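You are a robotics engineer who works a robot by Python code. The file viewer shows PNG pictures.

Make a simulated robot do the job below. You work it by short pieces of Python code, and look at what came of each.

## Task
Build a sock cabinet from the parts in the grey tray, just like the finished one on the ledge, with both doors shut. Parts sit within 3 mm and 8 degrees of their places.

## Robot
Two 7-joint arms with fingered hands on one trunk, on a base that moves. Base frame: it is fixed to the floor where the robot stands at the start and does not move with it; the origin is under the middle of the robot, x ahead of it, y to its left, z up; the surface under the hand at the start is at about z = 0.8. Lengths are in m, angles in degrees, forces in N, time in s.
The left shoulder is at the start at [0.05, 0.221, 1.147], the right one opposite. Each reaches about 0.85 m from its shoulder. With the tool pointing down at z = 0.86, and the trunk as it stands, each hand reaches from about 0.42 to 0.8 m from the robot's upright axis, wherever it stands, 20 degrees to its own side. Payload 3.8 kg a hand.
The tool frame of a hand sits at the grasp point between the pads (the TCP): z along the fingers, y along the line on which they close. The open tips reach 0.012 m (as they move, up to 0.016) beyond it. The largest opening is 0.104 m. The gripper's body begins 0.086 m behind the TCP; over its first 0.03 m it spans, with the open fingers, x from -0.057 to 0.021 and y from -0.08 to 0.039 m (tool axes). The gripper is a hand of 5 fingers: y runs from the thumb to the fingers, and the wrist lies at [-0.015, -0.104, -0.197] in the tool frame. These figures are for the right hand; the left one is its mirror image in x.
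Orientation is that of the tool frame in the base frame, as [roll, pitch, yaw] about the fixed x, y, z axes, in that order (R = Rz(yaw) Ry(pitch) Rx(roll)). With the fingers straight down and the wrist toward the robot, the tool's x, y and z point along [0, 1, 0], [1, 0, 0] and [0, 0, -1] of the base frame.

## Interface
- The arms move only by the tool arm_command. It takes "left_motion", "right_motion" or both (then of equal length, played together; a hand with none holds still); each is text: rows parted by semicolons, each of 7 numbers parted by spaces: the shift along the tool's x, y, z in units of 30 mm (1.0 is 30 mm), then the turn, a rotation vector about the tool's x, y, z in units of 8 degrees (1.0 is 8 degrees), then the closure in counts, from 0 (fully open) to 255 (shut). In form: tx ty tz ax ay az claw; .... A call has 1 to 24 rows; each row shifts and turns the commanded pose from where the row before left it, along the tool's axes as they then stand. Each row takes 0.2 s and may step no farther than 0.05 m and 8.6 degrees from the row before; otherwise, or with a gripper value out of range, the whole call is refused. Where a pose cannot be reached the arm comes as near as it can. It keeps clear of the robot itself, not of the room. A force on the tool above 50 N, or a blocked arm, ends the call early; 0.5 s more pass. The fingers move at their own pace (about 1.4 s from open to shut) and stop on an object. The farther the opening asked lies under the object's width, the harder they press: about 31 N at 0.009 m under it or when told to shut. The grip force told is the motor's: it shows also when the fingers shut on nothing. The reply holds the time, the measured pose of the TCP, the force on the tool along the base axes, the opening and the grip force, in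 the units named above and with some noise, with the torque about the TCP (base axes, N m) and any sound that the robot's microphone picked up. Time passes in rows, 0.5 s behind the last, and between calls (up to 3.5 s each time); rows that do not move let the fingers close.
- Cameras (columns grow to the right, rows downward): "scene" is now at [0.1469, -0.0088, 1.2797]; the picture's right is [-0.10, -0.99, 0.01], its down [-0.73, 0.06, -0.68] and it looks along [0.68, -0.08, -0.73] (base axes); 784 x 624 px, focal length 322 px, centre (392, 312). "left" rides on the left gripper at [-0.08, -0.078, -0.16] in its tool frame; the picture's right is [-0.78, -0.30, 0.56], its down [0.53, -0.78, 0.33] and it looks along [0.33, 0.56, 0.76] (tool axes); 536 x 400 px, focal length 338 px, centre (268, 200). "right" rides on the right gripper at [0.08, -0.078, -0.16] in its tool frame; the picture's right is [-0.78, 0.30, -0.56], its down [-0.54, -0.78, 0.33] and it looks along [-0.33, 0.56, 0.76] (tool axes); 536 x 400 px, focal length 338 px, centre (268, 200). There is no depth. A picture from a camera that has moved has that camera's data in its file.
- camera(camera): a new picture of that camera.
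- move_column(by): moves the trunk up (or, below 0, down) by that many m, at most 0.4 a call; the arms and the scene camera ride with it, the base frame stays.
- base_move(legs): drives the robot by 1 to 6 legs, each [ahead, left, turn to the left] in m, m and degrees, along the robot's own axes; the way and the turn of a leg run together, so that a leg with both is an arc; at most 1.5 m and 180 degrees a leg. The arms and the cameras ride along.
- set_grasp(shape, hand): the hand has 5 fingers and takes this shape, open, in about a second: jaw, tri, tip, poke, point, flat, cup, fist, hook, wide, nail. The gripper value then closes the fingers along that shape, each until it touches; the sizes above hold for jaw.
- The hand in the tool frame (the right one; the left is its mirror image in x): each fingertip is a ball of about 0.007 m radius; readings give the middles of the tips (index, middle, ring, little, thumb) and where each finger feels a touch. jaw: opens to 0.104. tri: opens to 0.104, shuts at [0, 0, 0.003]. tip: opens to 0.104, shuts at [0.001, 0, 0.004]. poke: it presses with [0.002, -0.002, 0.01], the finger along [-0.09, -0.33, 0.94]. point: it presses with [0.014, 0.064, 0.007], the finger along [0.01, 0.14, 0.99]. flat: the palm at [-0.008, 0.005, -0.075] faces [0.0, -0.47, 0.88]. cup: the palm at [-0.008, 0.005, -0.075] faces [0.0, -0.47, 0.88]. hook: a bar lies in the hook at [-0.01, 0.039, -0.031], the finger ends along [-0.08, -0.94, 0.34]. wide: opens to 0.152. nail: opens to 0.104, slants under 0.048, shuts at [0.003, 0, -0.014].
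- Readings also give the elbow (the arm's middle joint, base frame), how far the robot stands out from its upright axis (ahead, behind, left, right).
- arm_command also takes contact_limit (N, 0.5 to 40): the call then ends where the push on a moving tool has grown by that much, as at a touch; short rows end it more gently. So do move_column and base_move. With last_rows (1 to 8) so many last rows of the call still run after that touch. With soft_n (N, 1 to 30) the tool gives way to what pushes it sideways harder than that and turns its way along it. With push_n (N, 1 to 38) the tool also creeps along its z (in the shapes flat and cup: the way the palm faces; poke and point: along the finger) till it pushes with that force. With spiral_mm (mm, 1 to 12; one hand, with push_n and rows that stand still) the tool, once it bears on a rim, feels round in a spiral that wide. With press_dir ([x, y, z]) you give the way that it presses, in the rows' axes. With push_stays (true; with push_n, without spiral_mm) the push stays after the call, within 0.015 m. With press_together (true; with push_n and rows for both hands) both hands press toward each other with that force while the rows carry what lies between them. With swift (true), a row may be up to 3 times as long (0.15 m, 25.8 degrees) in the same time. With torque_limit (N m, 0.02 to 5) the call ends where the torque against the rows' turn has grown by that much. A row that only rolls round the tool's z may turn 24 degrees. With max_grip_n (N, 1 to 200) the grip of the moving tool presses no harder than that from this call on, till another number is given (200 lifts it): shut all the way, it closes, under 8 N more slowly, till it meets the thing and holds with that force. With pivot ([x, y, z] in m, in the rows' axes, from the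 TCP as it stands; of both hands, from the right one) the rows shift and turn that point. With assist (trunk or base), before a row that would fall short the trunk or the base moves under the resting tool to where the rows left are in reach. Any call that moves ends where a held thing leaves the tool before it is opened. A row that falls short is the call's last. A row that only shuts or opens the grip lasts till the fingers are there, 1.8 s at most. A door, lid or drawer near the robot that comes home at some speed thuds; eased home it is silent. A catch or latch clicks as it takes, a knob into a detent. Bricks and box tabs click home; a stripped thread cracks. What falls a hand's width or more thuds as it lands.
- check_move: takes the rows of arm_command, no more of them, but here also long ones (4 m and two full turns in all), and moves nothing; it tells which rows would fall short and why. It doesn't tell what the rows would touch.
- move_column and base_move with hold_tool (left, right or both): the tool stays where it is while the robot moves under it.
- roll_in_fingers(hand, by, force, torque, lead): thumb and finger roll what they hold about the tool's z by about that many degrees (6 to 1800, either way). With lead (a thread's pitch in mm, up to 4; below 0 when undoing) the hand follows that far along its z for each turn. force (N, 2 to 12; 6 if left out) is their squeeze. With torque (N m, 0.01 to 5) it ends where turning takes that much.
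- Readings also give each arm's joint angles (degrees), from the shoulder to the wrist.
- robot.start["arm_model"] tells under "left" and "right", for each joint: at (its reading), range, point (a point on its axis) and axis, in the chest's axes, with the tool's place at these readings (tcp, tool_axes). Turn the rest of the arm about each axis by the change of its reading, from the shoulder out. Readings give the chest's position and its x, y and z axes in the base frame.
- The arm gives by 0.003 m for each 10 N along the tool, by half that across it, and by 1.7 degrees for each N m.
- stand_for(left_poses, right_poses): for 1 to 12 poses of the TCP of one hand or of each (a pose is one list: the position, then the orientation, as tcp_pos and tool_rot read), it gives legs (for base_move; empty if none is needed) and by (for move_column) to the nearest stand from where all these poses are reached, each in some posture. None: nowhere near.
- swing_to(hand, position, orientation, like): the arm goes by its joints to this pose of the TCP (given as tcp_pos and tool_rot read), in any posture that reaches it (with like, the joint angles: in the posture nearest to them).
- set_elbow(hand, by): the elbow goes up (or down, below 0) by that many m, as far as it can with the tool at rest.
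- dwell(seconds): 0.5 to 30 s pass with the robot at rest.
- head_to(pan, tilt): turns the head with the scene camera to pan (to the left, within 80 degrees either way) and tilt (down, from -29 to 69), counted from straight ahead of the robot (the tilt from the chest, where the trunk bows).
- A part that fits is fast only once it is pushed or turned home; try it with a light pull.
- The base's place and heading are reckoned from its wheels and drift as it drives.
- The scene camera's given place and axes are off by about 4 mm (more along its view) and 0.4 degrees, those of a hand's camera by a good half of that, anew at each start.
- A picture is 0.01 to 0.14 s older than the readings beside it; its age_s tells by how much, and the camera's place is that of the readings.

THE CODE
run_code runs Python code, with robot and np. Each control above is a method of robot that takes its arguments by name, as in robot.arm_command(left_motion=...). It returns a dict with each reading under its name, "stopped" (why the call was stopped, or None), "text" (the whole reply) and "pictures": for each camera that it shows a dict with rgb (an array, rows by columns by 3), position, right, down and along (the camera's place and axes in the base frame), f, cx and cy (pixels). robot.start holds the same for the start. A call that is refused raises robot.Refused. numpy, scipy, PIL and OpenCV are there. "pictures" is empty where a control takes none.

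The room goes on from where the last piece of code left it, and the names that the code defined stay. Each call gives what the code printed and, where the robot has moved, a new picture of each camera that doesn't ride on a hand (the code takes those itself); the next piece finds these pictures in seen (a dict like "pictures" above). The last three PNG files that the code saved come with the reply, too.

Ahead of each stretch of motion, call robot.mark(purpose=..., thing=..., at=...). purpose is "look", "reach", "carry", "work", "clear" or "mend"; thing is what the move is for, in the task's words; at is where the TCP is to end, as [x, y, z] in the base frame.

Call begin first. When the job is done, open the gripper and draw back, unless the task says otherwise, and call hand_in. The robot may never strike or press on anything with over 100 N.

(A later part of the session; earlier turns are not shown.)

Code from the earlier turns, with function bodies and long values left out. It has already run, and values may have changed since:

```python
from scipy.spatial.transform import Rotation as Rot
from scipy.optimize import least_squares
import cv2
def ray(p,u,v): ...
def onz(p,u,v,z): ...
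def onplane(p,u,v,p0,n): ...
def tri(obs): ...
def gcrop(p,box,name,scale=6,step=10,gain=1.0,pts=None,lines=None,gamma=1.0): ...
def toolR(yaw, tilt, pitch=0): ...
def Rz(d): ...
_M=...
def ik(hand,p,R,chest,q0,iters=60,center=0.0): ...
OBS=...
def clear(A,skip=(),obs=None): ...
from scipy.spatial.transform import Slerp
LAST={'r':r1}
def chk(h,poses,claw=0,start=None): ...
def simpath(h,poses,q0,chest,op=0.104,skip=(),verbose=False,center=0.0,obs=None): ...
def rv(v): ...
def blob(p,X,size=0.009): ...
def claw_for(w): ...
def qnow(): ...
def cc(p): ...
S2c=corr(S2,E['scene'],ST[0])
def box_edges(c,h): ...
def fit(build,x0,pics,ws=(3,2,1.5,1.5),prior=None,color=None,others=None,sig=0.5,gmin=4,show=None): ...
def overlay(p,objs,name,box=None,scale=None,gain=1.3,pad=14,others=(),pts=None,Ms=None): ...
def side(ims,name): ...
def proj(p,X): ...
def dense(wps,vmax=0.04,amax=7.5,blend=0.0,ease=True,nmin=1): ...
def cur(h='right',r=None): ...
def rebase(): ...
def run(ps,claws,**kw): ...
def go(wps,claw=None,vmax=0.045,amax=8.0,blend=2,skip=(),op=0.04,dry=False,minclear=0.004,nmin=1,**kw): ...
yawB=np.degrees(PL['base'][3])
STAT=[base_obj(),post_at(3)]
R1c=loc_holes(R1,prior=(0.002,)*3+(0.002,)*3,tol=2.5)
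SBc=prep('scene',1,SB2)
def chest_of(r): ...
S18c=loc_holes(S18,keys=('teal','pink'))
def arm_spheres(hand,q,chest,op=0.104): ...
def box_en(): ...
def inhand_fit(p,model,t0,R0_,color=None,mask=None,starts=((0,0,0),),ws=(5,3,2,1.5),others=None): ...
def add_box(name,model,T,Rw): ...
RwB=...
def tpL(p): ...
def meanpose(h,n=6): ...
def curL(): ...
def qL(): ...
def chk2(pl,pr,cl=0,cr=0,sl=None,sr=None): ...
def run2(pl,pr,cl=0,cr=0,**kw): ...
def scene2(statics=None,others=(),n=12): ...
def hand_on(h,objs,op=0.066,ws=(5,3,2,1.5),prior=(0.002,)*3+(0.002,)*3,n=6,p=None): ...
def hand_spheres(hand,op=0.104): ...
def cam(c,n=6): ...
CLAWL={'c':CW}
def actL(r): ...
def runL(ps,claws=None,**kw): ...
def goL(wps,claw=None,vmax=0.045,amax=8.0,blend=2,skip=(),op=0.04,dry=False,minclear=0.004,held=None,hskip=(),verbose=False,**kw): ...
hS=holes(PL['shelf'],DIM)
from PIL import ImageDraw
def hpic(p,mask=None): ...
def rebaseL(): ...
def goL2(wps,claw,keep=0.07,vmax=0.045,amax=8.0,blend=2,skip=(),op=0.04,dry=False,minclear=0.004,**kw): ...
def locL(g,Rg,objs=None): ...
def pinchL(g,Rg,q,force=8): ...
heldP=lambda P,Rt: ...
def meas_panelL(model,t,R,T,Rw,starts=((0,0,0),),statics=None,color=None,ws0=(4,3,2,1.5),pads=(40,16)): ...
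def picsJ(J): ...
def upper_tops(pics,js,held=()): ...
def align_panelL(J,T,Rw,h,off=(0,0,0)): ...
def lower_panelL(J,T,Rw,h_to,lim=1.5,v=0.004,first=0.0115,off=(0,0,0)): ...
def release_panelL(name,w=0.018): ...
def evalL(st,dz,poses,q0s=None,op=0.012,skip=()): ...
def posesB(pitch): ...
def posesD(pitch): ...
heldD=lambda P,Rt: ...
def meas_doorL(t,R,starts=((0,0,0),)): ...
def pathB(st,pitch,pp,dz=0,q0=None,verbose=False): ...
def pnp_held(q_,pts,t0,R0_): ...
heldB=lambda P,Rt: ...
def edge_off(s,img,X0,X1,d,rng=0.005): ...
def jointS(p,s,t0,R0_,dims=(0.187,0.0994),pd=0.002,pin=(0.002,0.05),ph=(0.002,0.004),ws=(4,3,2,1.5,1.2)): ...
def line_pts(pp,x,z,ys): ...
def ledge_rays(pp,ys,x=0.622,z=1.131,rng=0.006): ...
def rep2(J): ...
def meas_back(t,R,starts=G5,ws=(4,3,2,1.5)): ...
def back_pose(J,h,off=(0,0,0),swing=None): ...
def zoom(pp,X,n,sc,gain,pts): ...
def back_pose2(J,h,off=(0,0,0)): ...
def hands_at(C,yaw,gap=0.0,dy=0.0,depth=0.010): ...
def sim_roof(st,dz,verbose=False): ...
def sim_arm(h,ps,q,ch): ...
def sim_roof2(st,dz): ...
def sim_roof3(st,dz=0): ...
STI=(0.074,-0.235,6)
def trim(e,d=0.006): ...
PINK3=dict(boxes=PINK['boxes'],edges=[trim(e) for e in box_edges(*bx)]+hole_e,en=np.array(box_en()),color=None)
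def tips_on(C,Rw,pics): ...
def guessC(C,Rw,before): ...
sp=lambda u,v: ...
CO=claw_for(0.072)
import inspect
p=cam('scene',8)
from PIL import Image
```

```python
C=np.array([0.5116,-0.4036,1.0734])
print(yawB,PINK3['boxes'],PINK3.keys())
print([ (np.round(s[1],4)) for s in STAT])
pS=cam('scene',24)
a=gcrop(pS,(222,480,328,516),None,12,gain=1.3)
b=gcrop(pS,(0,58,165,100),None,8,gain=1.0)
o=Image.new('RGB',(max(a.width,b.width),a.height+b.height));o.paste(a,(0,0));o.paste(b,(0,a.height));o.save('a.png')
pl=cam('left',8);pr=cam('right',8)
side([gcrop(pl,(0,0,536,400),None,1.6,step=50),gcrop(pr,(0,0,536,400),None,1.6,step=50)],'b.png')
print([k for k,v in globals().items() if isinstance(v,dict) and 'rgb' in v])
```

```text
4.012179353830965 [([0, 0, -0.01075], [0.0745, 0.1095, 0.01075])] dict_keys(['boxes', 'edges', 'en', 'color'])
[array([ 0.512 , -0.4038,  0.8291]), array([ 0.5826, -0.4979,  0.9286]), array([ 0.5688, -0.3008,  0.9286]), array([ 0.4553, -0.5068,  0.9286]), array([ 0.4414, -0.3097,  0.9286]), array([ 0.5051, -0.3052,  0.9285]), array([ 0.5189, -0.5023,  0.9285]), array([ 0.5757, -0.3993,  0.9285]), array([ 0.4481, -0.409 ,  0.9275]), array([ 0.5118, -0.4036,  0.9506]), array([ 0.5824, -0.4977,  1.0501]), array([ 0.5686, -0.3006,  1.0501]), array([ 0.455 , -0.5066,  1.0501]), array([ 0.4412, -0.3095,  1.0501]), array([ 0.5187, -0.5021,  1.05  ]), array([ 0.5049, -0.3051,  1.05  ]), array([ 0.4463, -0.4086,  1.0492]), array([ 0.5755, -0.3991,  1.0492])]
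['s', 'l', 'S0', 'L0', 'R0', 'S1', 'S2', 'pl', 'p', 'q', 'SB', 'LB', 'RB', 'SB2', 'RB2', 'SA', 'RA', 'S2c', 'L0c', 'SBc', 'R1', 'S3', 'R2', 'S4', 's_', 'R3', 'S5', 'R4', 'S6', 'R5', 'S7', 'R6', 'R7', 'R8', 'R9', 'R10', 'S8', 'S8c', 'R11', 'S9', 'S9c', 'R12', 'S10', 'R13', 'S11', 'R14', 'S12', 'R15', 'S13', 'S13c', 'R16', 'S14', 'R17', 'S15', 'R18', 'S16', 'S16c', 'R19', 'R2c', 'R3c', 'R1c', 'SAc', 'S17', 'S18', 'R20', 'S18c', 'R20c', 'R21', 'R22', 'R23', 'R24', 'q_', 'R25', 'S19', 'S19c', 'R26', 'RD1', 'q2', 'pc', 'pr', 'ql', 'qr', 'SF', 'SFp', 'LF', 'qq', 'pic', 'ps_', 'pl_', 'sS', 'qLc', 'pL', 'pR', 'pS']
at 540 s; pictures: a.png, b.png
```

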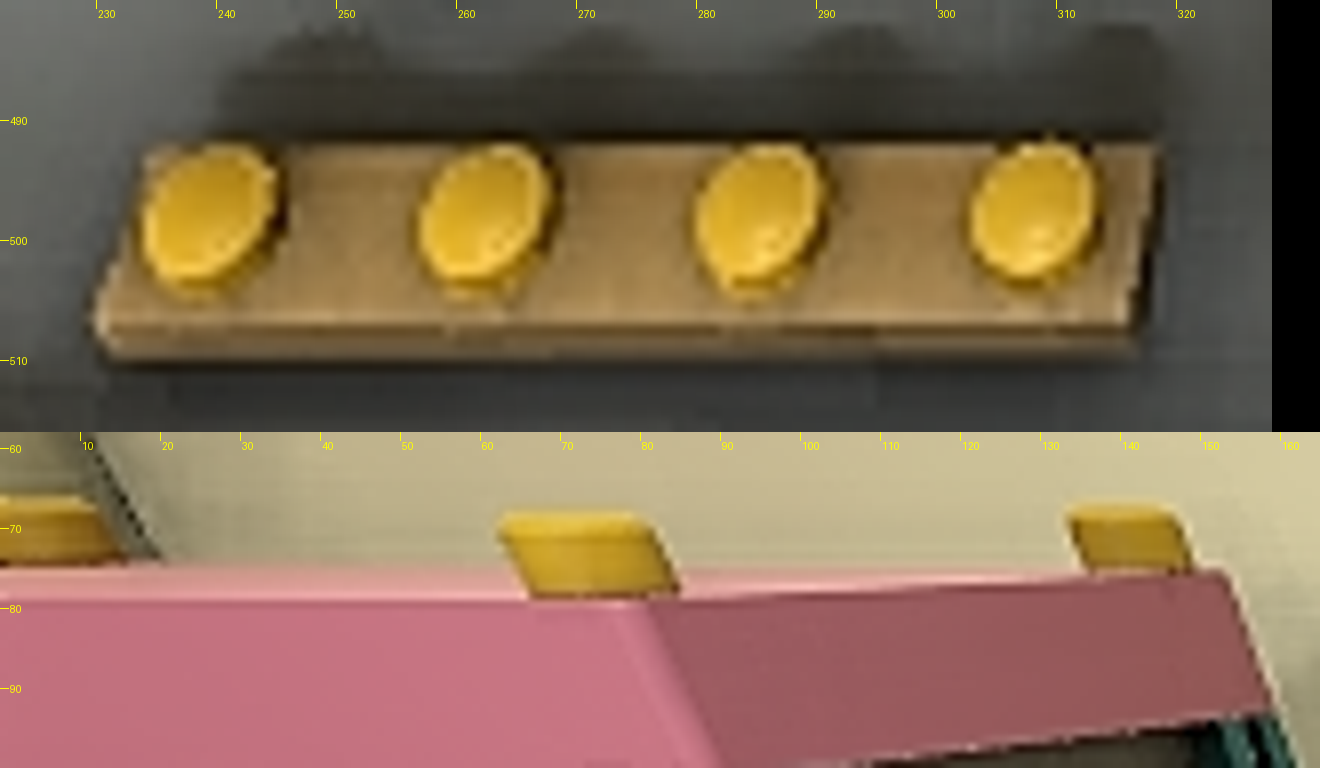

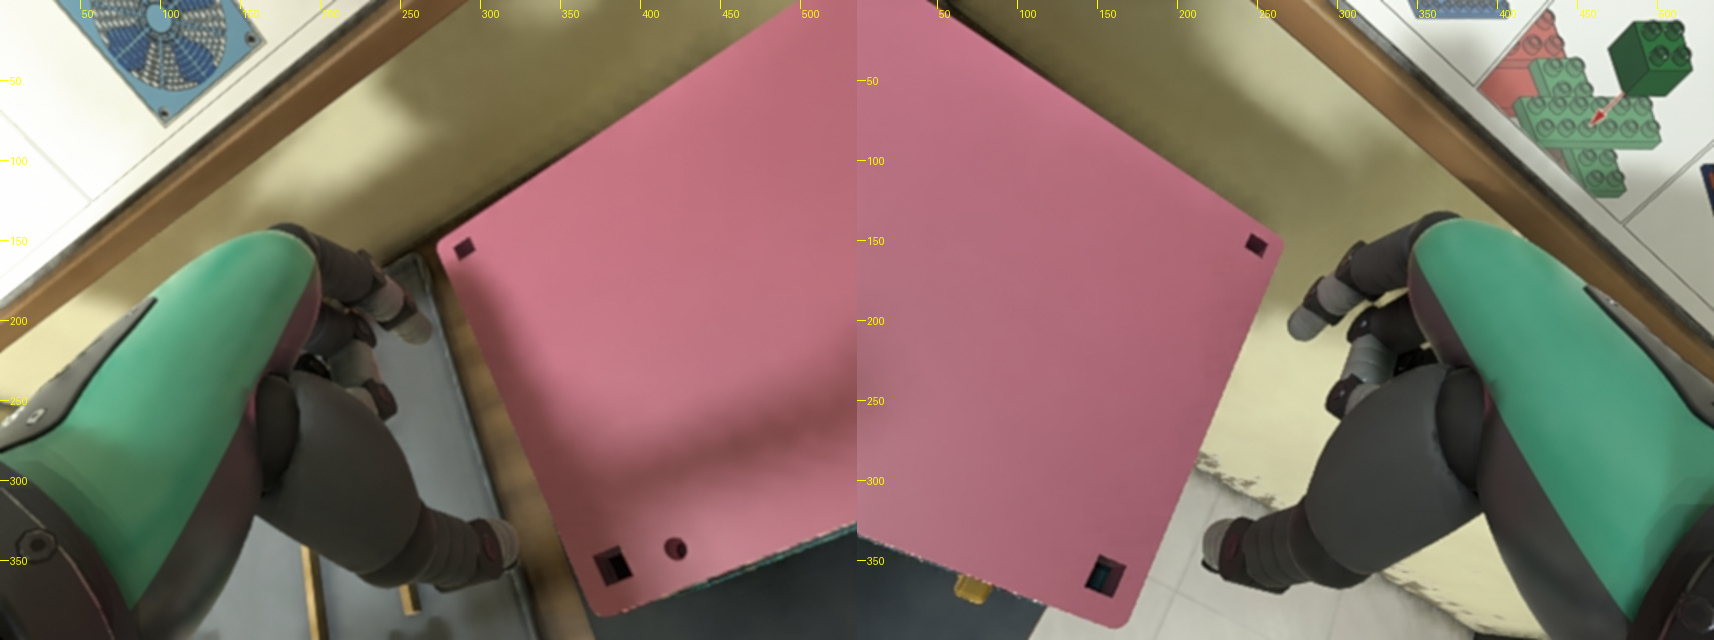

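```python
X=np.array([0.426,-0.032,0.822])
cands=[]
for k,v in list(globals().items()):
    if isinstance(v,dict) and 'rgb' in v and 'position' in v:
        d=np.dot(X-np.array(v['position']),v['along'])
        if d>0.03:
            u,w=proj(v,X)[0];Hh,W=np.asarray(v['rgb']).shape[:2]
            if 0<u<W and 0<w<Hh: cands.append((round(float(np.linalg.norm(X-np.array(v['position']))),3),k,W,round(u),round(w),np.round(v['position'],3).tolist()))
for c in sorted(cands): print(c)
```

```text
(0.322, 'R2c', 536, 491, 397, [0.354, 0.09, 1.111])
(0.326, 'R2', 536, 488, 395, [0.351, 0.091, 1.114])
(0.366, 'R1c', 536, 222, 366, [0.385, -0.025, 1.185])
(0.37, 'R1', 536, 221, 365, [0.382, -0.024, 1.189])
(0.503, 'S18c', 784, 464, 459, [0.226, 0.029, 1.28])
(0.504, 'S18', 784, 466, 457, [0.225, 0.031, 1.28])
(0.537, 'S0', 784, 385, 378, [0.147, -0.009, 1.28])
(0.539, 'S2', 784, 384, 398, [0.149, -0.009, 1.284])
(0.539, 'S2c', 784, 385, 397, [0.148, -0.008, 1.283])
(0.545, 'S17', 784, 375, 387, [0.131, -0.025, 1.28])
(0.547, 'S8c', 784, 375, 388, [0.13, -0.025, 1.283])
(0.547, 'S9c', 784, 375, 388, [0.13, -0.025, 1.282])
(0.548, 'S12', 784, 376, 387, [0.129, -0.022, 1.282])
(0.548, 'S13', 784, 376, 387, [0.129, -0.022, 1.282])
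(0.548, 'S13c', 784, 375, 388, [0.13, -0.025, 1.283])
(0.548, 'S15', 784, 376, 387, [0.129, -0.022, 1.282])
(0.548, 'S16', 784, 376, 387, [0.129, -0.022, 1.282])
(0.548, 'S16c', 784, 375, 388, [0.13, -0.025, 1.283])
(0.548, 'S19', 784, 290, 404, [0.151, -0.157, 1.28])
(0.548, 'S3', 784, 376, 387, [0.129, -0.022, 1.283])
(0.548, 'S4', 784, 376, 387, [0.129, -0.022, 1.282])
(0.548, 'S5', 784, 376, 386, [0.129, -0.022, 1.282])
(0.548, 'S6', 784, 376, 387, [0.129, -0.022, 1.282])
(0.548, 'S7', 784, 376, 387, [0.129, -0.022, 1.282])
(0.548, 'S8', 784, 376, 387, [0.129, -0.022, 1.282])
(0.548, 'S9', 784, 376, 387, [0.129, -0.022, 1.282])
(0.548, 'SA', 784, 376, 387, [0.129, -0.022, 1.282])
(0.548, 'SAc', 784, 375, 388, [0.13, -0.025, 1.282])
(0.548, 's_', 784, 376, 386, [0.129, -0.022, 1.282])
(0.549, 'S10', 784, 376, 386, [0.128, -0.022, 1.282])
(0.549, 'S11', 784, 376, 386, [0.127, -0.021, 1.283])
(0.549, 'S19c', 784, 289, 404, [0.152, -0.159, 1.28])
(0.551, 'S14', 784, 377, 386, [0.125, -0.02, 1.283])
(0.582, 'SB2', 784, 225, 411, [0.15, -0.256, 1.282])
(0.582, 'SBc', 784, 225, 411, [0.151, -0.257, 1.283])
(0.583, 'SB', 784, 225, 411, [0.15, -0.258, 1.284])
(0.684, 'p', 784, 275, 498, [0.179, -0.234, 1.427])
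(0.684, 'pS', 784, 275, 498, [0.179, -0.234, 1.427])
(0.684, 's', 784, 274, 499, [0.18, -0.237, 1.427])
(0.707, 'SF', 784, 279, 463, [0.099, -0.212, 1.423])
(0.707, 'SFp', 784, 280, 462, [0.098, -0.209, 1.423])
(0.719, 'ps_', 784, 234, 483, [0.128, -0.288, 1.424])
(0.72, 'sS', 784, 233, 483, [0.129, -0.29, 1.424])
at 540 s; pictures: none, as the robot has not moved
```

```python
from scipy.spatial import ConvexHull
from scipy.ndimage import map_coordinates
CAPS=np.array([[0.426,0.027],[0.426,-0.012],[0.426,-0.052],[0.426,-0.092]])
ims=[]
for q in [R1c,S2c,SBc,S18c]:
    uv=proj(q,np.c_[CAPS,[0.822]*4]);b=(int(uv[:,0].min()-22),int(uv[:,1].min()-22),int(uv[:,0].max()+22),int(uv[:,1].max()+22))
    ims.append(gcrop(q,b,None,min(8,760/(b[2]-b[0])),gain=1.3,pts=np.c_[CAPS,[0.826]*4]))
o=Image.new('RGB',(1540,max(i.height for i in ims[:2])+max(i.height for i in ims[2:])));h0=max(i.height for i in ims[:2])
o.paste(ims[0],(0,0));o.paste(ims[1],(770,0));o.paste(ims[2],(0,h0));o.paste(ims[3],(770,h0));o.save('a.png')
print(PINK3['edges'][:3],PINK3['en'][:2],PINK3['color'])
```

```text
[(array([-0.0688, -0.1098, -0.0215]), array([ 0.0688, -0.1098, -0.0215])), (array([-0.0688, -0.1098,  0.    ]), array([ 0.0688, -0.1098,  0.    ])), (array([-0.0688,  0.1098, -0.0215]), array([ 0.0688,  0.1098, -0.0215]))] [[[ 0. -1.  0.]
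  [ 0.  0. -1.]]

 [[ 0. -1.  0.]
  [ 0.  0.  1.]]] None
at 540 s; pictures: a.png
```

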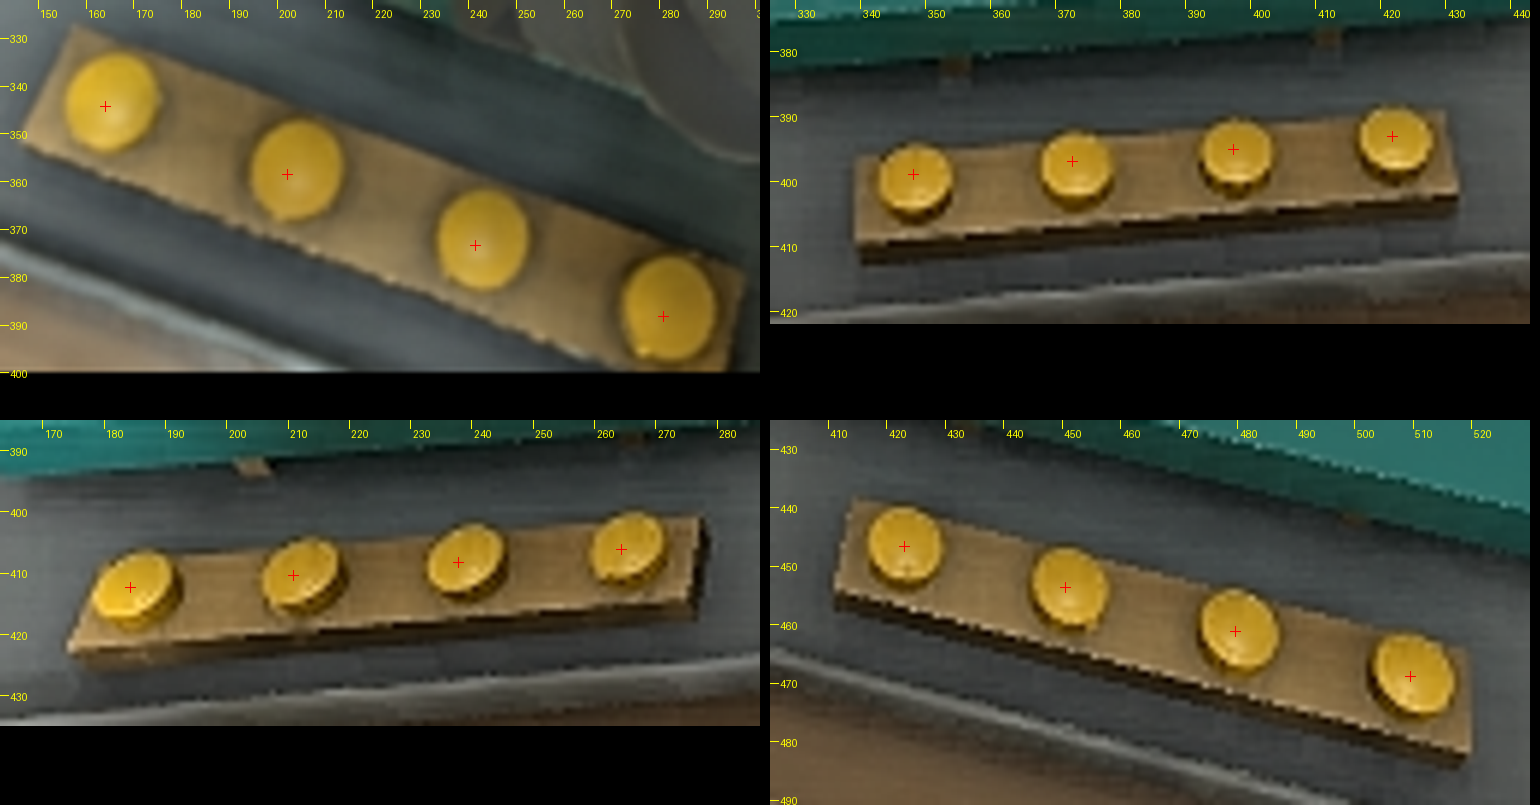

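```python
def yel(q):
    if '_yel' not in q:
        a=cv2.GaussianBlur(np.asarray(q['rgb']).astype(np.float32),(0,0),0.5)
        q['_yel']=(a[...,1]-a[...,2])/(a[...,0]+a[...,1]+10)*2
    return q['_yel']
PH=np.linspace(0,2*np.pi,48,endpoint=False)
def cap_pts(t,R,r,h):
    c=np.c_[r*np.cos(PH),r*np.sin(PH),0*PH];return t+np.r_[c,c+[0,0,h]]@R.T
def support(q,X,nr): return (proj(q,X)@nr.T)
NR=np.c_[np.cos(np.linspace(0,2*np.pi,36,endpoint=False)),np.sin(np.linspace(0,2*np.pi,36,endpoint=False))]
def cap_meas(q,X,w=2.5,mask=None):
    uv=proj(q,X);S=uv@NR.T;i=S.argmax(0);P0=uv[i];s=np.arange(-w-1,w+1.01,0.25)
    pts=P0[:,None]+s[None,:,None]*NR[:,None];Y=map_coordinates(yel(q),[pts[...,1]-0.5,pts[...,0]-0.5],order=1,mode='nearest')
    g=(Y[:,:-4]-Y[:,4:]);s2=s[2:-2];sc=g*np.exp(-0.5*(s2/w)**2);j=sc.argmax(1);ii=np.arange(len(j))
    W=np.clip(g,0,None)**2*np.exp(-0.5*((s2[None]-s2[j][:,None])/0.6)**2);off=(W*s2).sum(1)/(W.sum(1)+1e-12)
    ok=(g[ii,j]>0.05)&(Y[:,:4].mean(1)>0.5);Hh,Wd=yel(q).shape;ok&=(P0[:,0]>3)&(P0[:,0]<Wd-3)&(P0[:,1]>3)&(P0[:,1]<Hh-3)
    return S.max(0)+off,ok,P0+off[:,None]*NR
def capfit(build,x0,pics,prior,ws=(3,2,1.5)):
    x=np.array(x0,float)
    for w in ws:
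        Ms=[[cap_meas(q,X,w) for X in build(x,k)] for k,q in enumerate(pics)]
        def res(x_):
            o=[]
            for k,q in enumerate(pics):
                for X,(m,ok,_) in zip(build(x_,k),Ms[k]): o.append((support(q,X,NR).max(0)-m)[ok])
            r=np.concatenate(o)/0.4;return np.r_[np.sign(r)*np.sqrt(np.log1p(r*r))*0.5,(x_-np.array(x0))/np.array(prior)]
        s=least_squares(res,x,x_scale=0.001);x=s.x
    return x,np.sqrt(np.diag(np.linalg.inv(s.jac.T@s.jac))),Ms
STAT.append((PINK3,np.array([0.5118,-0.4036,1.0716]),RwB));add_box('roof',PINK3,np.array([0.5118,-0.4036,1.0716]),RwB)
qS=scene2()
pics=[R1c,S2c,SBc,S18c,qS]
def bld(x,k):
    d=np.r_[x[7+2*k:9+2*k],0] if k<4 else 0
    return [cap_pts(np.array([x[0]+x[2]*(i-1.5),x[1]-x[3]*(i-1.5),x[4]])+d,np.eye(3),x[5],x[6]) for i in range(4)]
x,sd,Ms=capfit(bld,np.r_[0.426,-0.0325,0,0.04,0.817,0.0095,0.008,np.zeros(8)],pics,[0.01,0.01,0.003,0.003,0.005,0.003,0.005]+[0.001]*8)
print((x*1000).round(2),(sd*1000).round(2))
ims=[]
for k,q in enumerate(pics):
    uv=proj(q,np.c_[CAPS,[0.822]*4]);b=(int(uv[:,0].min()-14),int(uv[:,1].min()-14),int(uv[:,0].max()+14),int(uv[:,1].max()+14));sc=min(8,760/(b[2]-b[0]))
    im=gcrop(q,b,None,sc,gain=1.3);d=ImageDraw.Draw(im)
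    for X in bld(x,k):
        for u,v in proj(q,X): d.point([(u-b[0])*sc,(v-b[1])*sc],fill=(255,0,0))
    ims.append(im)
o=Image.new('RGB',(1540,1000))
for k,im in enumerate(ims): o.paste(im,(770*(k%2),[0,400,750][k//2]))
o.save('a.png')
```

```text
scene [-0.1 -0.   1.1] [-0.06  0.03  0.1 ] 1275 0.21
[427.57 -32.7    0.15  39.99 819.85   9.94   6.53   0.35  -0.68  -1.67  -0.31  -0.06  -0.16  -0.08  -0.6 ] [0.52 0.4  0.07 0.13 1.21 0.09 0.54 0.4  0.44 0.35 0.48 0.35 0.34 0.25 0.56]
at 540 s; pictures: a.png
```

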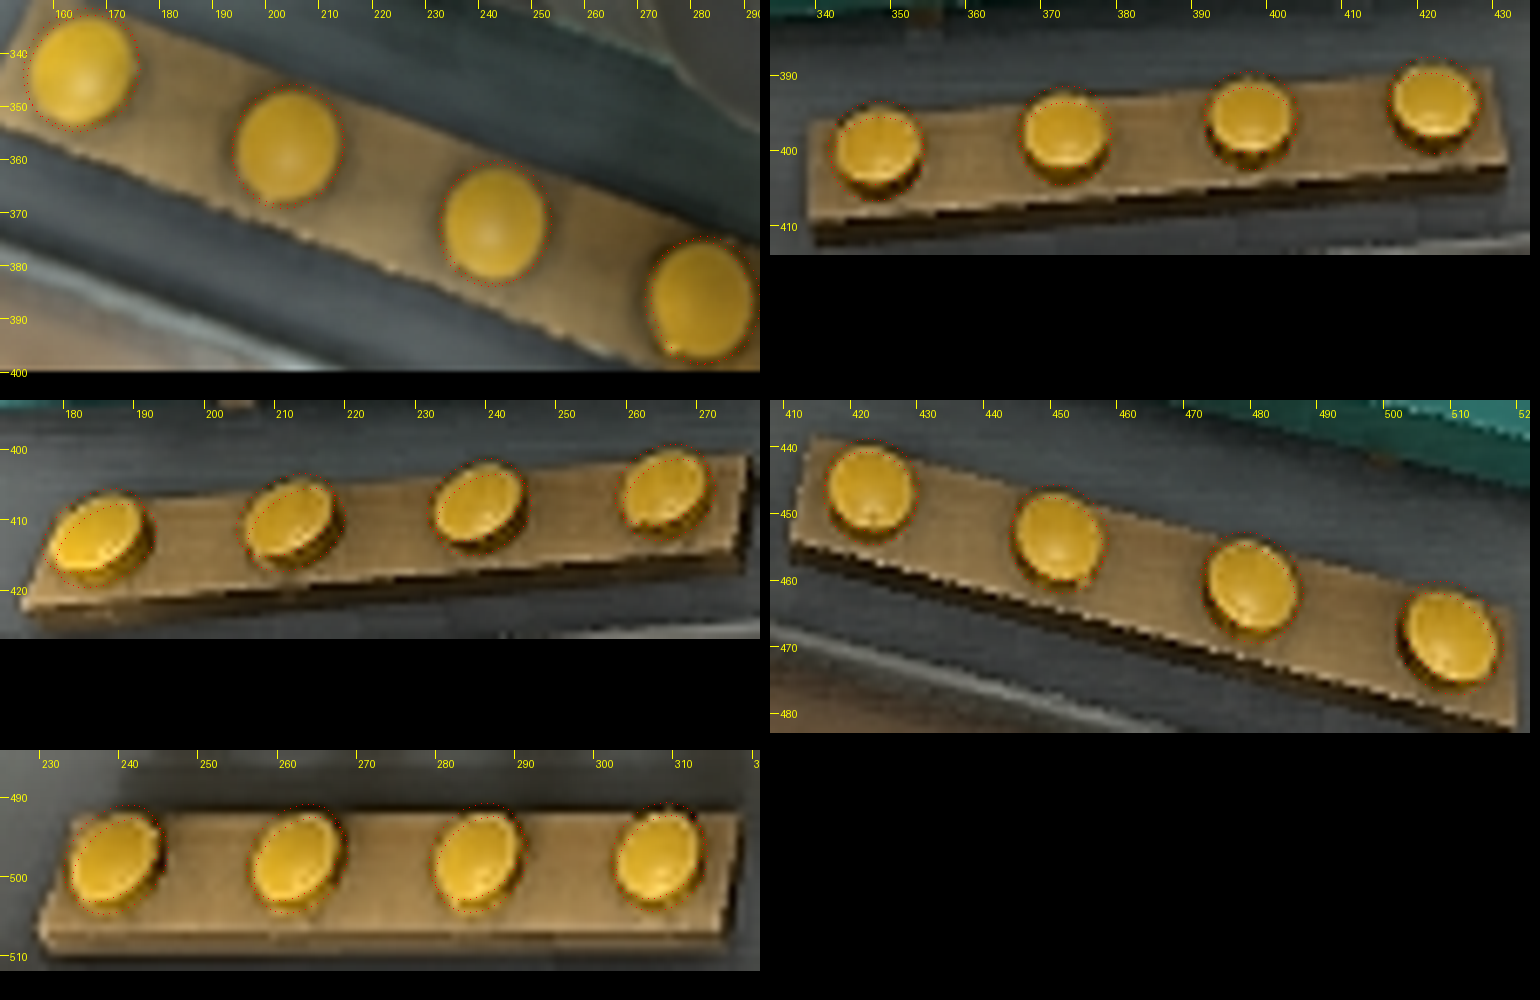

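```python
import linecache,re
keys=sorted([k for k in linecache.cache if k.startswith('code')],key=lambda s:int(re.sub(r'\D','',s) or 0))
print(len(keys),keys[:3],keys[-3:])
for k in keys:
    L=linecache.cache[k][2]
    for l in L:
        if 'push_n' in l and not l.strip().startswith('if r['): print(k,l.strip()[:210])
```

```text
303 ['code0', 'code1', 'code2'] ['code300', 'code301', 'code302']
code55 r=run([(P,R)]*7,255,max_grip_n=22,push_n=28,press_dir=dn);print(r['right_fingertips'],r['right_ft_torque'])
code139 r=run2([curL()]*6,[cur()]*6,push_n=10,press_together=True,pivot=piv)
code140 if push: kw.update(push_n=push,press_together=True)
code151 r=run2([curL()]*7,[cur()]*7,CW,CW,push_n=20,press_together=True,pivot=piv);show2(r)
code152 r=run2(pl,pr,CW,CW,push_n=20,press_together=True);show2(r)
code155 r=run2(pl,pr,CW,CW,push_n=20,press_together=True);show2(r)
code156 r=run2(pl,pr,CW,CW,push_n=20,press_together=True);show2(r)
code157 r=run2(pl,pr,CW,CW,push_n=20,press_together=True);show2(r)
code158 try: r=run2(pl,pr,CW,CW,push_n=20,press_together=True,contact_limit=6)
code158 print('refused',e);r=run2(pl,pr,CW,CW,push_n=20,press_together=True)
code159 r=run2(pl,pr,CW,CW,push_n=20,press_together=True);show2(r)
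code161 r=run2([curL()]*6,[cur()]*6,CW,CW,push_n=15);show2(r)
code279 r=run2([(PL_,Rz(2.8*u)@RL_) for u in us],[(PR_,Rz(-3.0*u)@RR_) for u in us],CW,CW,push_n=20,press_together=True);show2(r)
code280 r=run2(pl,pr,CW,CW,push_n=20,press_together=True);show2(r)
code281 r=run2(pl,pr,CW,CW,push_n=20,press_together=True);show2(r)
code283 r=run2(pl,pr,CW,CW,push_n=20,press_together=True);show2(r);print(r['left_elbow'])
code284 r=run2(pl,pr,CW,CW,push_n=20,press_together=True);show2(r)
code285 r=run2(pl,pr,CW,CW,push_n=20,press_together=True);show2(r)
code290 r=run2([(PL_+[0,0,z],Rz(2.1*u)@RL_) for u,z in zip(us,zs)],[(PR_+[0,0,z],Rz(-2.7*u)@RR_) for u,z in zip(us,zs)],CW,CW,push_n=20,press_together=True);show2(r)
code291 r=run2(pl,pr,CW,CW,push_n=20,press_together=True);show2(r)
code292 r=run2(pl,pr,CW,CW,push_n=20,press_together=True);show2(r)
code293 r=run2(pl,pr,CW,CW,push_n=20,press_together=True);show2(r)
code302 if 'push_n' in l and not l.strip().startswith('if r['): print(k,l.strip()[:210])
at 540 s; pictures: none, as the robot has not moved
```

```python
print({h:(_M[h]['lo'],_M[h]['hi']) for h in ['left']})
# model cap height from the head picture
Xc=onplane(qS,80.5,79.5,*([np.array([0.645,0,0]),np.array([1.,0,0])])) if False else None
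def onx(q,u,v,x):
    o,d=ray(q,u,v);return o+d*(x-o[0])/d[0]
for x_ in (0.64,0.65,0.66):
    print(x_,[onx(qS,u,v,x_).round(4) for u,v in [(72,71),(75.5,78.7),(62.5,69.5),(80.5,69.5),(80.5,79.3),(89,102)]])
gcrop(qS,(50,60,105,110),'a.png',16,step=5,gain=1.1)
```

```text
{'left': (array([ -66.,  -23., -147.,    2., -164., -115., -172.]), array([170., 147., 147., 144., 164., 115., 172.]))}
0.64 [array([0.64  , 0.128 , 1.4178]), array([0.64  , 0.1282, 1.4107]), array([0.64  , 0.138 , 1.4191]), array([0.64  , 0.1175, 1.4192]), array([0.64  , 0.1228, 1.4101]), array([0.64  , 0.1256, 1.388 ])]
0.65 [array([0.65  , 0.1359, 1.4176]), array([0.65  , 0.1362, 1.4103]), array([0.65  , 0.1461, 1.419 ]), array([0.65  , 0.1252, 1.419 ]), array([0.65  , 0.1306, 1.4098]), array([0.65  , 0.1334, 1.3872])]
0.66 [array([0.66  , 0.1438, 1.4174]), array([0.66  , 0.1441, 1.41  ]), array([0.66  , 0.1542, 1.4188]), array([0.66  , 0.1329, 1.4189]), array([0.66  , 0.1384, 1.4094]), array([0.66  , 0.1413, 1.3864])]
at 540 s; pictures: a.png
```

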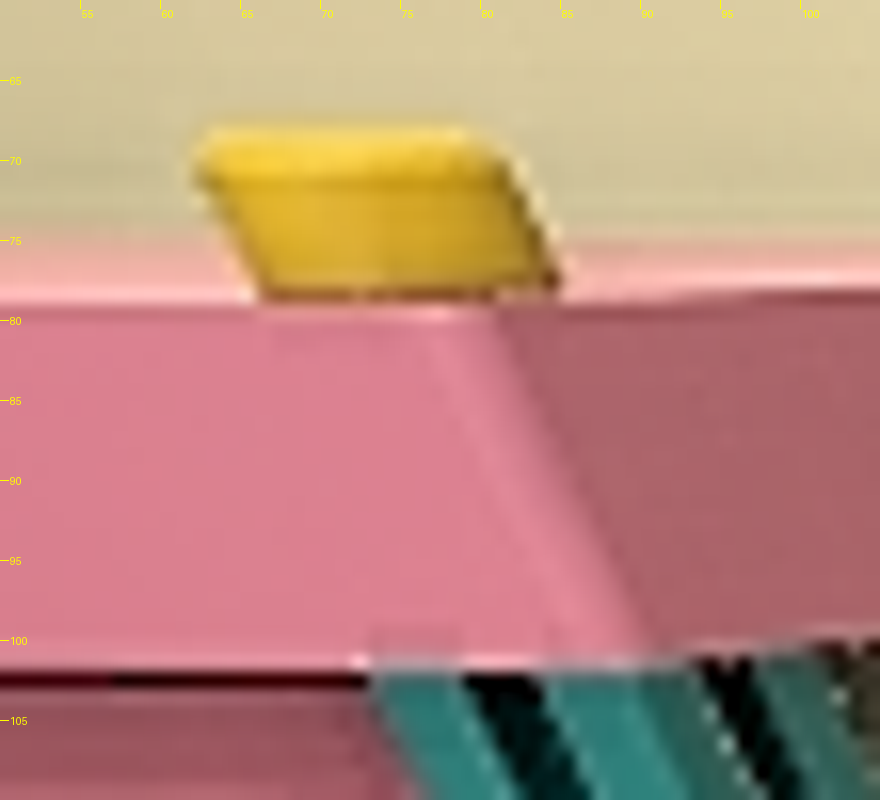

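```python
def strip_model(a,b,h):
    bx=([0,0,-h/2],[a/2,b/2,h/2]);return dict(boxes=[bx],edges=box_edges(*bx),color=None,en=np.array(box_en()))
capbox=dict(boxes=[([0,0,0.004],[0.0105,0.0105,0.0055])],edges=[])
pics=[dict(q,occ=None,mask=None) for q in [R1c,S2c,SBc,S18c,qS]]
for k,q in enumerate(pics): q['k']=k
def bs(x,q):
    k=q['k'];d=np.r_[x[6+2*k:8+2*k],0] if k<4 else 0
    return [(strip_model(x[4],x[5],x[2]-0.805),x[:3]+d,rv([0,0,x[3]]))]
CAPS=np.array([[0.4272,-0.0327-0.04*(i-1.5)] for i in range(4)])
x,info=fit(bs,np.r_[0.427,-0.0327,0.817,0,0.026,0.146,np.zeros(8)],pics,ws=(3,2,1.2,1.0),prior=[0.01,0.01,0.005,0.02,0.005,0.01]+[0.001]*8,others=[(capbox,np.r_[c,0.818],np.eye(3)) for c in CAPS])
print((x*1000).round(2),info['n'],info['med'],(info['sd']*1000).round(2))
ims=[overlay(q,bs(x,q),None,scale=5) for q in pics]
o=Image.new('RGB',(1600,1100))
for k,im in enumerate(ims): o.paste(im,(920*(k%2),[0,480,830][k//2]))
o.save('a.png')
xs=x.copy()
ch=chest_of(LAST['r'])
for yaw in (-30,-45,-60,-75,-90):
  for tilt in (15,25,35):
    Rp=toolR(yaw,tilt);Rq=toolR(yaw+4,tilt);out=[]
    q=qL();s=curL();worst={};mm=999;em=0
    for i,j in zip((3,2,1,0),(3,1,2,0)):
        g=np.r_[CAPS[i],0.828];h=np.r_[hS[j][:2],1.082]
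        for wps in ([s,(np.array([0.45,-0.20,1.12]),Rp),(g+[0,0,0.05],Rp),(g,Rp)],[(g,Rp),(g+[0,0,0.05],Rp),(np.array([0.45,-0.20,1.12]),Rp),(h+[0,0,0.04],Rq),(h,Rq)]):
            ps=dense(wps,0.05,10)
            o_=simpath('left',ps,q,ch,op=0.026,skip=('caps','roof','table'));q=o_[-1];mm=min(mm,o_[4]);em=max(em,o_[2])
            for k,v in o_[0].items():
                if k in('ledge','poster','wallL','tray_rim','runners'): worst[k]=min(worst.get(k,9),v)
            out.append(q.astype(int).tolist())
        s=(h+[0,0,0.04],Rq)
    print(yaw,tilt,worst,mm,em,out[0],out[1],out[3])
```

```text
[426.82 -31.57 817.35   2.21  23.5  146.68   1.22  -0.26  -1.01   0.21   0.6    0.26   0.41   0.11] 506 0.16 [0.3  0.48 1.   2.33 0.36 0.84 0.28 0.62 0.36 0.71 0.36 0.69 0.3  0.67]
-30 15 {'runners': 0.004, 'tray_rim': 0.045, 'ledge': -0.02, 'poster': -0.038, 'wallL': 0.03} 0 0.1183 [60, 50, -107, 120, 6, -57, 62] [98, -23, -102, 52, 66, -69, 56] [91, -23, -91, 71, 53, -90, 69]
-30 25 {'runners': 0.004, 'tray_rim': 0.04, 'ledge': -0.018, 'poster': -0.026, 'wallL': 0.042} 0 0.1527 [67, 43, -118, 120, 1, -69, 67] [80, -23, -79, 57, 29, -82, 44] [99, -23, -97, 68, 63, -98, 77]
-30 35 {'runners': 0.005, 'tray_rim': 0.036, 'ledge': -0.016, 'poster': -0.028, 'wallL': 0.048} 0 0.1973 [73, 32, -128, 118, 0, -80, 73] [85, -23, -83, 48, 31, -96, 49] [83, -23, -84, 67, 41, -115, 70]
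-45 15 {'runners': 0.005, 'tray_rim': 0.04, 'ledge': -0.017, 'poster': -0.034, 'wallL': 0.027} 0 0.0729 [57, 55, -102, 120, 10, -44, 43] [99, -23, -103, 53, 71, -57, 39] [98, -23, -96, 74, 60, -74, 56]
-45 25 {'runners': 0.005, 'tray_rim': 0.036, 'ledge': -0.019, 'poster': -0.035, 'wallL': 0.033} 0 0.1108 [62, 50, -112, 121, -3, -54, 52] [84, -23, -82, 50, 38, -77, 34] [80, -23, -84, 73, 36, -96, 49]
-45 35 {'runners': 0.006, 'tray_rim': 0.032, 'ledge': -0.021, 'poster': -0.031, 'wallL': 0.035} 0 0.1509 [69, 43, -124, 121, -10, -66, 59] [83, -23, -83, 51, 30, -85, 35] [88, -23, -93, 73, 44, -101, 55]
-60 15 {'runners': 0.007, 'tray_rim': 0.038, 'ledge': -0.014, 'poster': -0.016, 'wallL': 0.028} 0 0.0303 [55, 58, -98, 117, 25, -32, 17] [98, -23, -101, 49, 78, -51, 18] [107, -21, -102, 79, 70, -56, 45]
-60 25 {'runners': 0.008, 'tray_rim': 0.034, 'ledge': -0.017, 'poster': -0.011, 'wallL': 0.025} 0 0.0477 [57, 56, -105, 120, 2, -38, 32] [98, -23, -101, 53, 65, -56, 24] [86, -23, -88, 78, 43, -78, 35]
-60 35 {'runners': 0.008, 'tray_rim': 0.03, 'ledge': -0.016, 'poster': -0.011, 'wallL': 0.026} 0 0.0757 [62, 53, -116, 121, -15, -48, 44] [81, -23, -83, 55, 32, -72, 18] [72, -23, -83, 79, 23, -92, 28]
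-75 15 {'runners': 0.011, 'tray_rim': 0.038, 'ledge': -0.006, 'poster': 0.005, 'wallL': 0.026} 0 0.0005 [57, 58, -98, 114, 52, -25, -19] [91, -23, -90, 47, 80, -51, -9] [95, -16, -93, 80, 66, -56, 23]
-75 25 {'runners': 0.011, 'tray_rim': 0.035, 'ledge': 0.003, 'poster': 0.016, 'wallL': 0.023} 1 0 [56, 60, -102, 117, 20, -25, 4] [89, -22, -90, 55, 63, -52, 0] [93, -17, -93, 83, 53, -63, 26]
-75 35 {'runners': 0.012, 'tray_rim': 0.032, 'ledge': 0.012, 'poster': 0.026, 'wallL': 0.022} 2 0 [55, 59, -106, 120, -10, -28, 24] [91, -21, -95, 60, 52, -53, 8] [95, -20, -96, 85, 45, -67, 30]
-90 15 {'runners': 0.016, 'tray_rim': 0.04, 'ledge': -0.005, 'poster': 0.008, 'wallL': 0.03} 0 0.0047 [57, 57, -95, 109, 82, -29, -59] [89, -23, -86, 41, 91, -52, -34] [93, -13, -92, 79, 76, -51, 1]
-90 25 {'wallL': 0.025, 'runners': 0.016, 'tray_rim': 0.038, 'ledge': 0.006, 'poster': 0.02} 4 0 [62, 60, -105, 113, 60, -17, -43] [88, -19, -88, 54, 76, -48, -24] [91, -13, -92, 85, 60, -54, 7]
-90 35 {'wallL': 0.022, 'runners': 0.017, 'tray_rim': 0.036, 'ledge': 0.016, 'poster': 0.03} 6 0 [56, 62, -103, 116, 19, -13, -13] [92, -16, -96, 64, 64, -42, -10] [96, -14, -98, 90, 50, -53, 17]
at 540 s; pictures: a.png
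```

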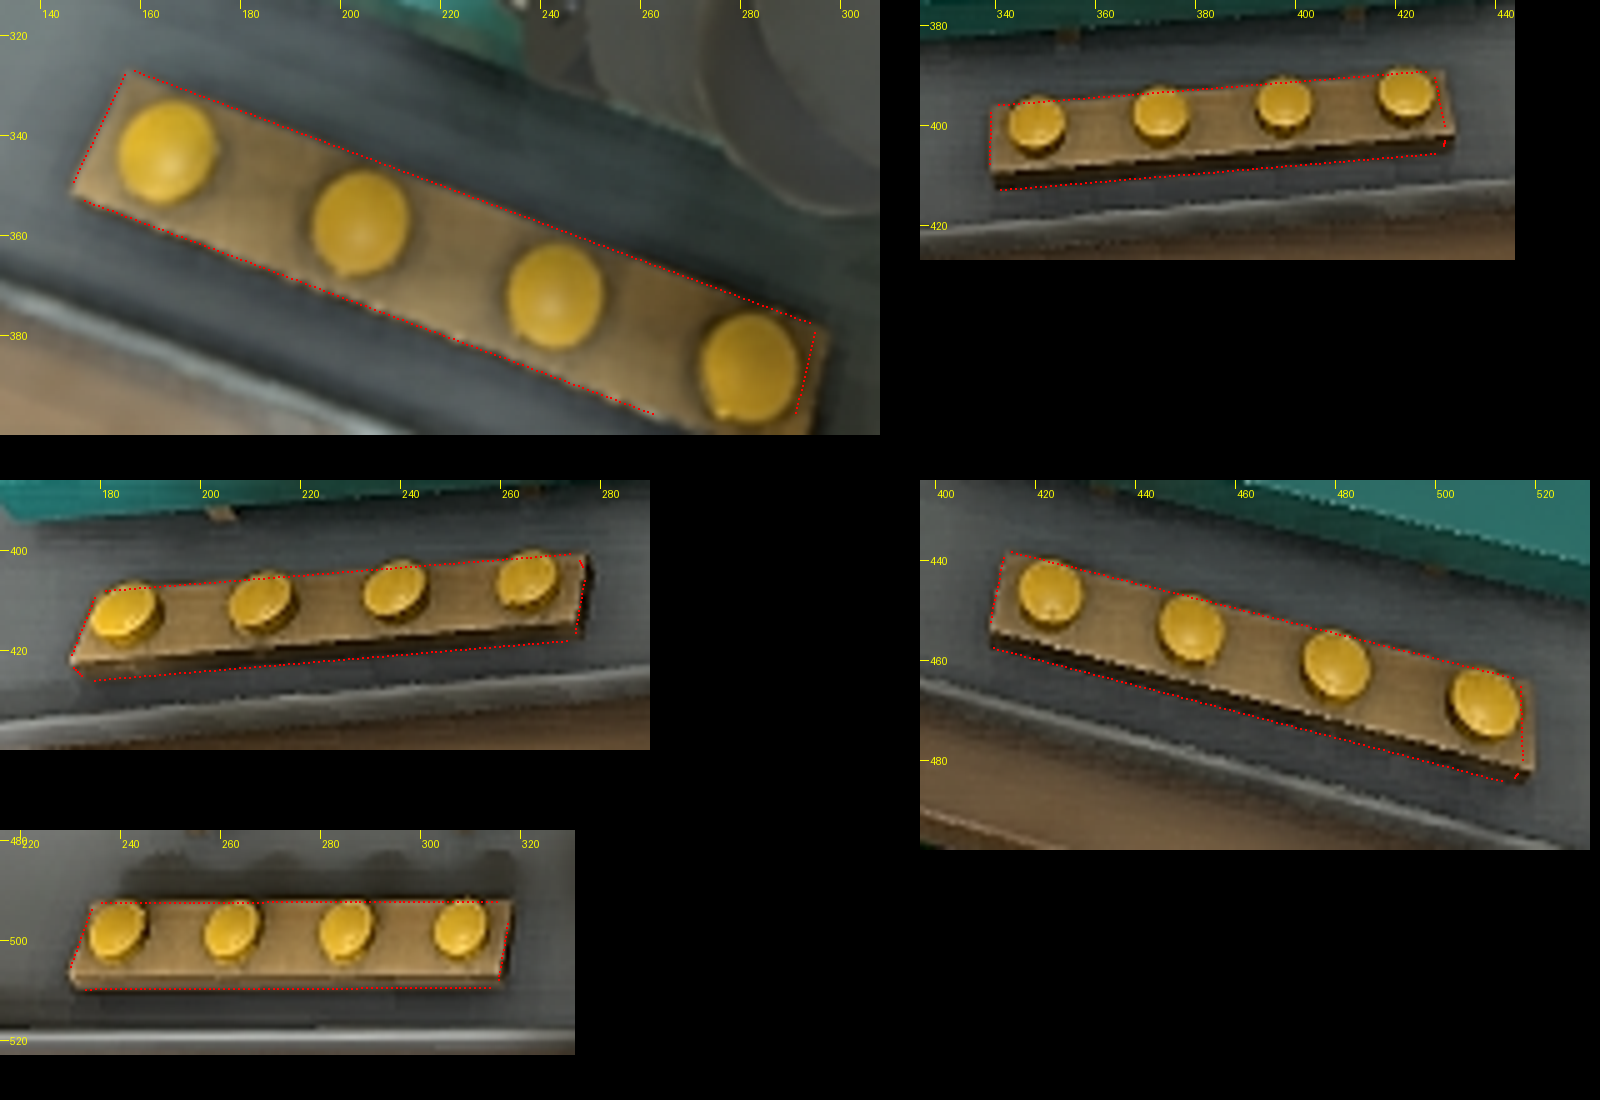

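```python
STRIP=(strip_model(0.0237,0.149,0.0124),np.array([0.4268,-0.0327,0.8174]),rv([0,0,0.0022]))
CAPS=np.array([[0.4268+0.0022*0.04*(i-1.5),-0.0327-0.04*(i-1.5)] for i in range(4)]);ZS=0.8174
RP=toolR(-76,35);RQ=toolR(-76+yawB-0.1,35)
TIP=np.array([0,-0.0005,0.004])
def gcap(i): return np.r_[CAPS[i],ZS+0.007]-RP@TIP
OBS['runners']=(np.array([0.465,-0.09,0.8]),np.array([0.79,0.03,0.823]))
CC=claw_for(0.026)
sL=curL();sR=cur()
def slerp(Ra,Rb,u): return Slerp([0,1],Rot.from_matrix(np.array([Ra,Rb])))(u).as_matrix()
g=gcap(0)
wl=[sL,(sL[0]+[-0.005,0.055,0.0],slerp(sL[1],RP,0.05)),(np.array([0.45,-0.06,0.97]),slerp(sL[1],RP,0.65)),(g+[0,0,0.06],RP),(g+[0,0,0.018],RP,0.02)]
wr=[sR,(sR[0]+[-0.005,-0.05,0.0],sR[1]),(np.array([0.43,-0.74,1.0]),Rz(-20)@sR[1])]
pl_=dense(wl,0.045,8.0,2);pr_=dense(wr,0.03,8.0,2);print(len(pl_),len(pr_))
pr_=pr_+[pr_[-1]]*(len(pl_)-len(pr_))
print(simpath('left',pl_,qL(),chest_of(LAST['r']),op=0.072,skip=('caps',)))
print(simpath('right',pr_,qnow(),chest_of(LAST['r']),op=0.072))
print(chk2(pl_,pr_,CC,CO))
```

```text
16 11
({'table': 0.027, 'wallL': 0.022, 'runners': 0.025, 'post2_1': 0.027, 'peg2_1': 0.03, 'post0_1': 0.034, 'peg0_1': 0.036, 'sideL1': 0.031, 'back1': 0.043, 'roof': 0.013}, 'err', np.float64(0.0), 'margin', 7, array([  57.,   78., -104.,  118.,   -0.,   -8.,   11.]))
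({'ledge': 0.04, 'post3_1': 0.023, 'peg3_1': 0.025, 'post1_1': 0.028, 'peg1_1': 0.031, 'sideR1': 0.022, 'door1': 0.049, 'back1': 0.035, 'roof': 0.003}, 'err', np.float64(0.0), 'margin', 16, array([  82.,  123.,  -99.,  120., -108.,   37., -151.]))
every row is in reach
left fingertips at the last pose, as now bent (base frame): [[0.439, -0.01, 0.843], [0.406, 0.029, 0.89], [0.412, 0.035, 0.905], [0.419, 0.037, 0.918], [0.417, 0.074, 0.844]]
right fingertips at the last pose, as now bent (base frame): [[0.482, -0.746, 0.997], [0.433, -0.746, 1.048], [0.426, -0.761, 1.054], [0.421, -0.772, 1.061], [0.398, -0.723, 0.998]]
at 540 s; pictures: scene
```

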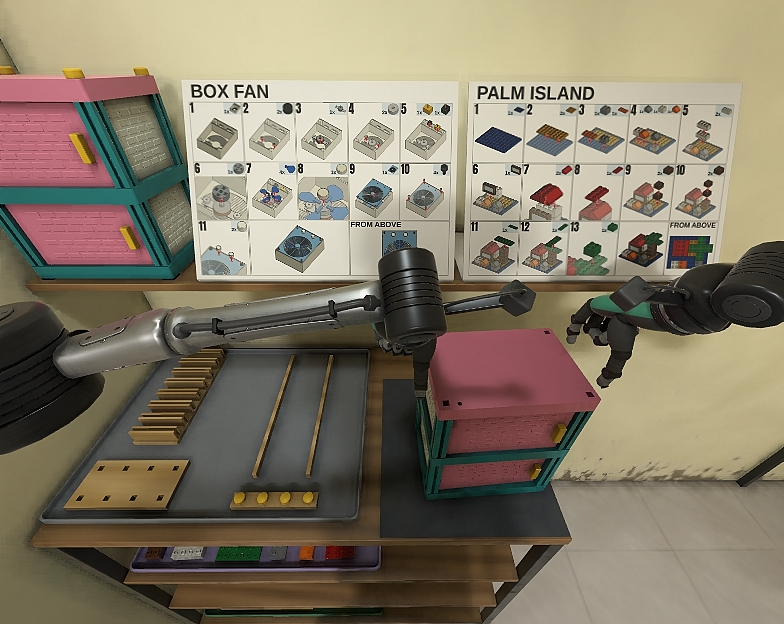

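```python
robot.mark(purpose="reach",thing="first yellow cap",at=[float(v) for v in g])
cl=[CO]*3+[CC]*(len(pl_)-3)
r=run2(pl_,pr_,cl,CO);CLAWL['c']=CC;print(r['left_elbow'],r['left_fingertips'],r['chest position'])
rebase();rebaseL();print(curL()[0]-g,np.degrees(Rot.from_matrix(RP.T@curL()[1]).as_rotvec()))
pL=cam('left',10);q=cc(pL)
gcrop(q,(0,0,536,400),'a.png',2.4,step=50,pts=np.r_[np.c_[CAPS,[0.825]*4]])
```

```text
t 544.2 stop None | right [0.4386, -0.7342, 1.001] [-180.0, -4.3, 74.6] F [0.0, -0.2, -0.1] w 0.0732 g 0.1 q [82.7, 123.4, -99.7, 120.2, -107.6, 37.0, -151.8]
    right joints allow a turn about the tool's z of: [340.0, -10.0]
t 544.2 stop None | left [0.4271, 0.0317, 0.8467] [179.9, -35.0, 14.7] F [0.8, -0.3, -0.2] w 0.0271 g 0.0 q [56.6, 78.5, -103.8, 118.7, -0.8, -7.8, 12.1]
[0.1141, 0.2752, 1.2259] [[0.0004, 0.0199, 0.0046], [0.0096, -0.0037, -0.0468], [0.0251, -0.0062, -0.056], [0.0359, -0.008, -0.062], [0.0007, -0.0207, 0.0033]] [0.0602, -0.2346, 1.2818]
[0.0011 0.0008 0.0184] [ 0.0162 -0.0013 -0.1915]
at 544 s; pictures: scene, a.png
```

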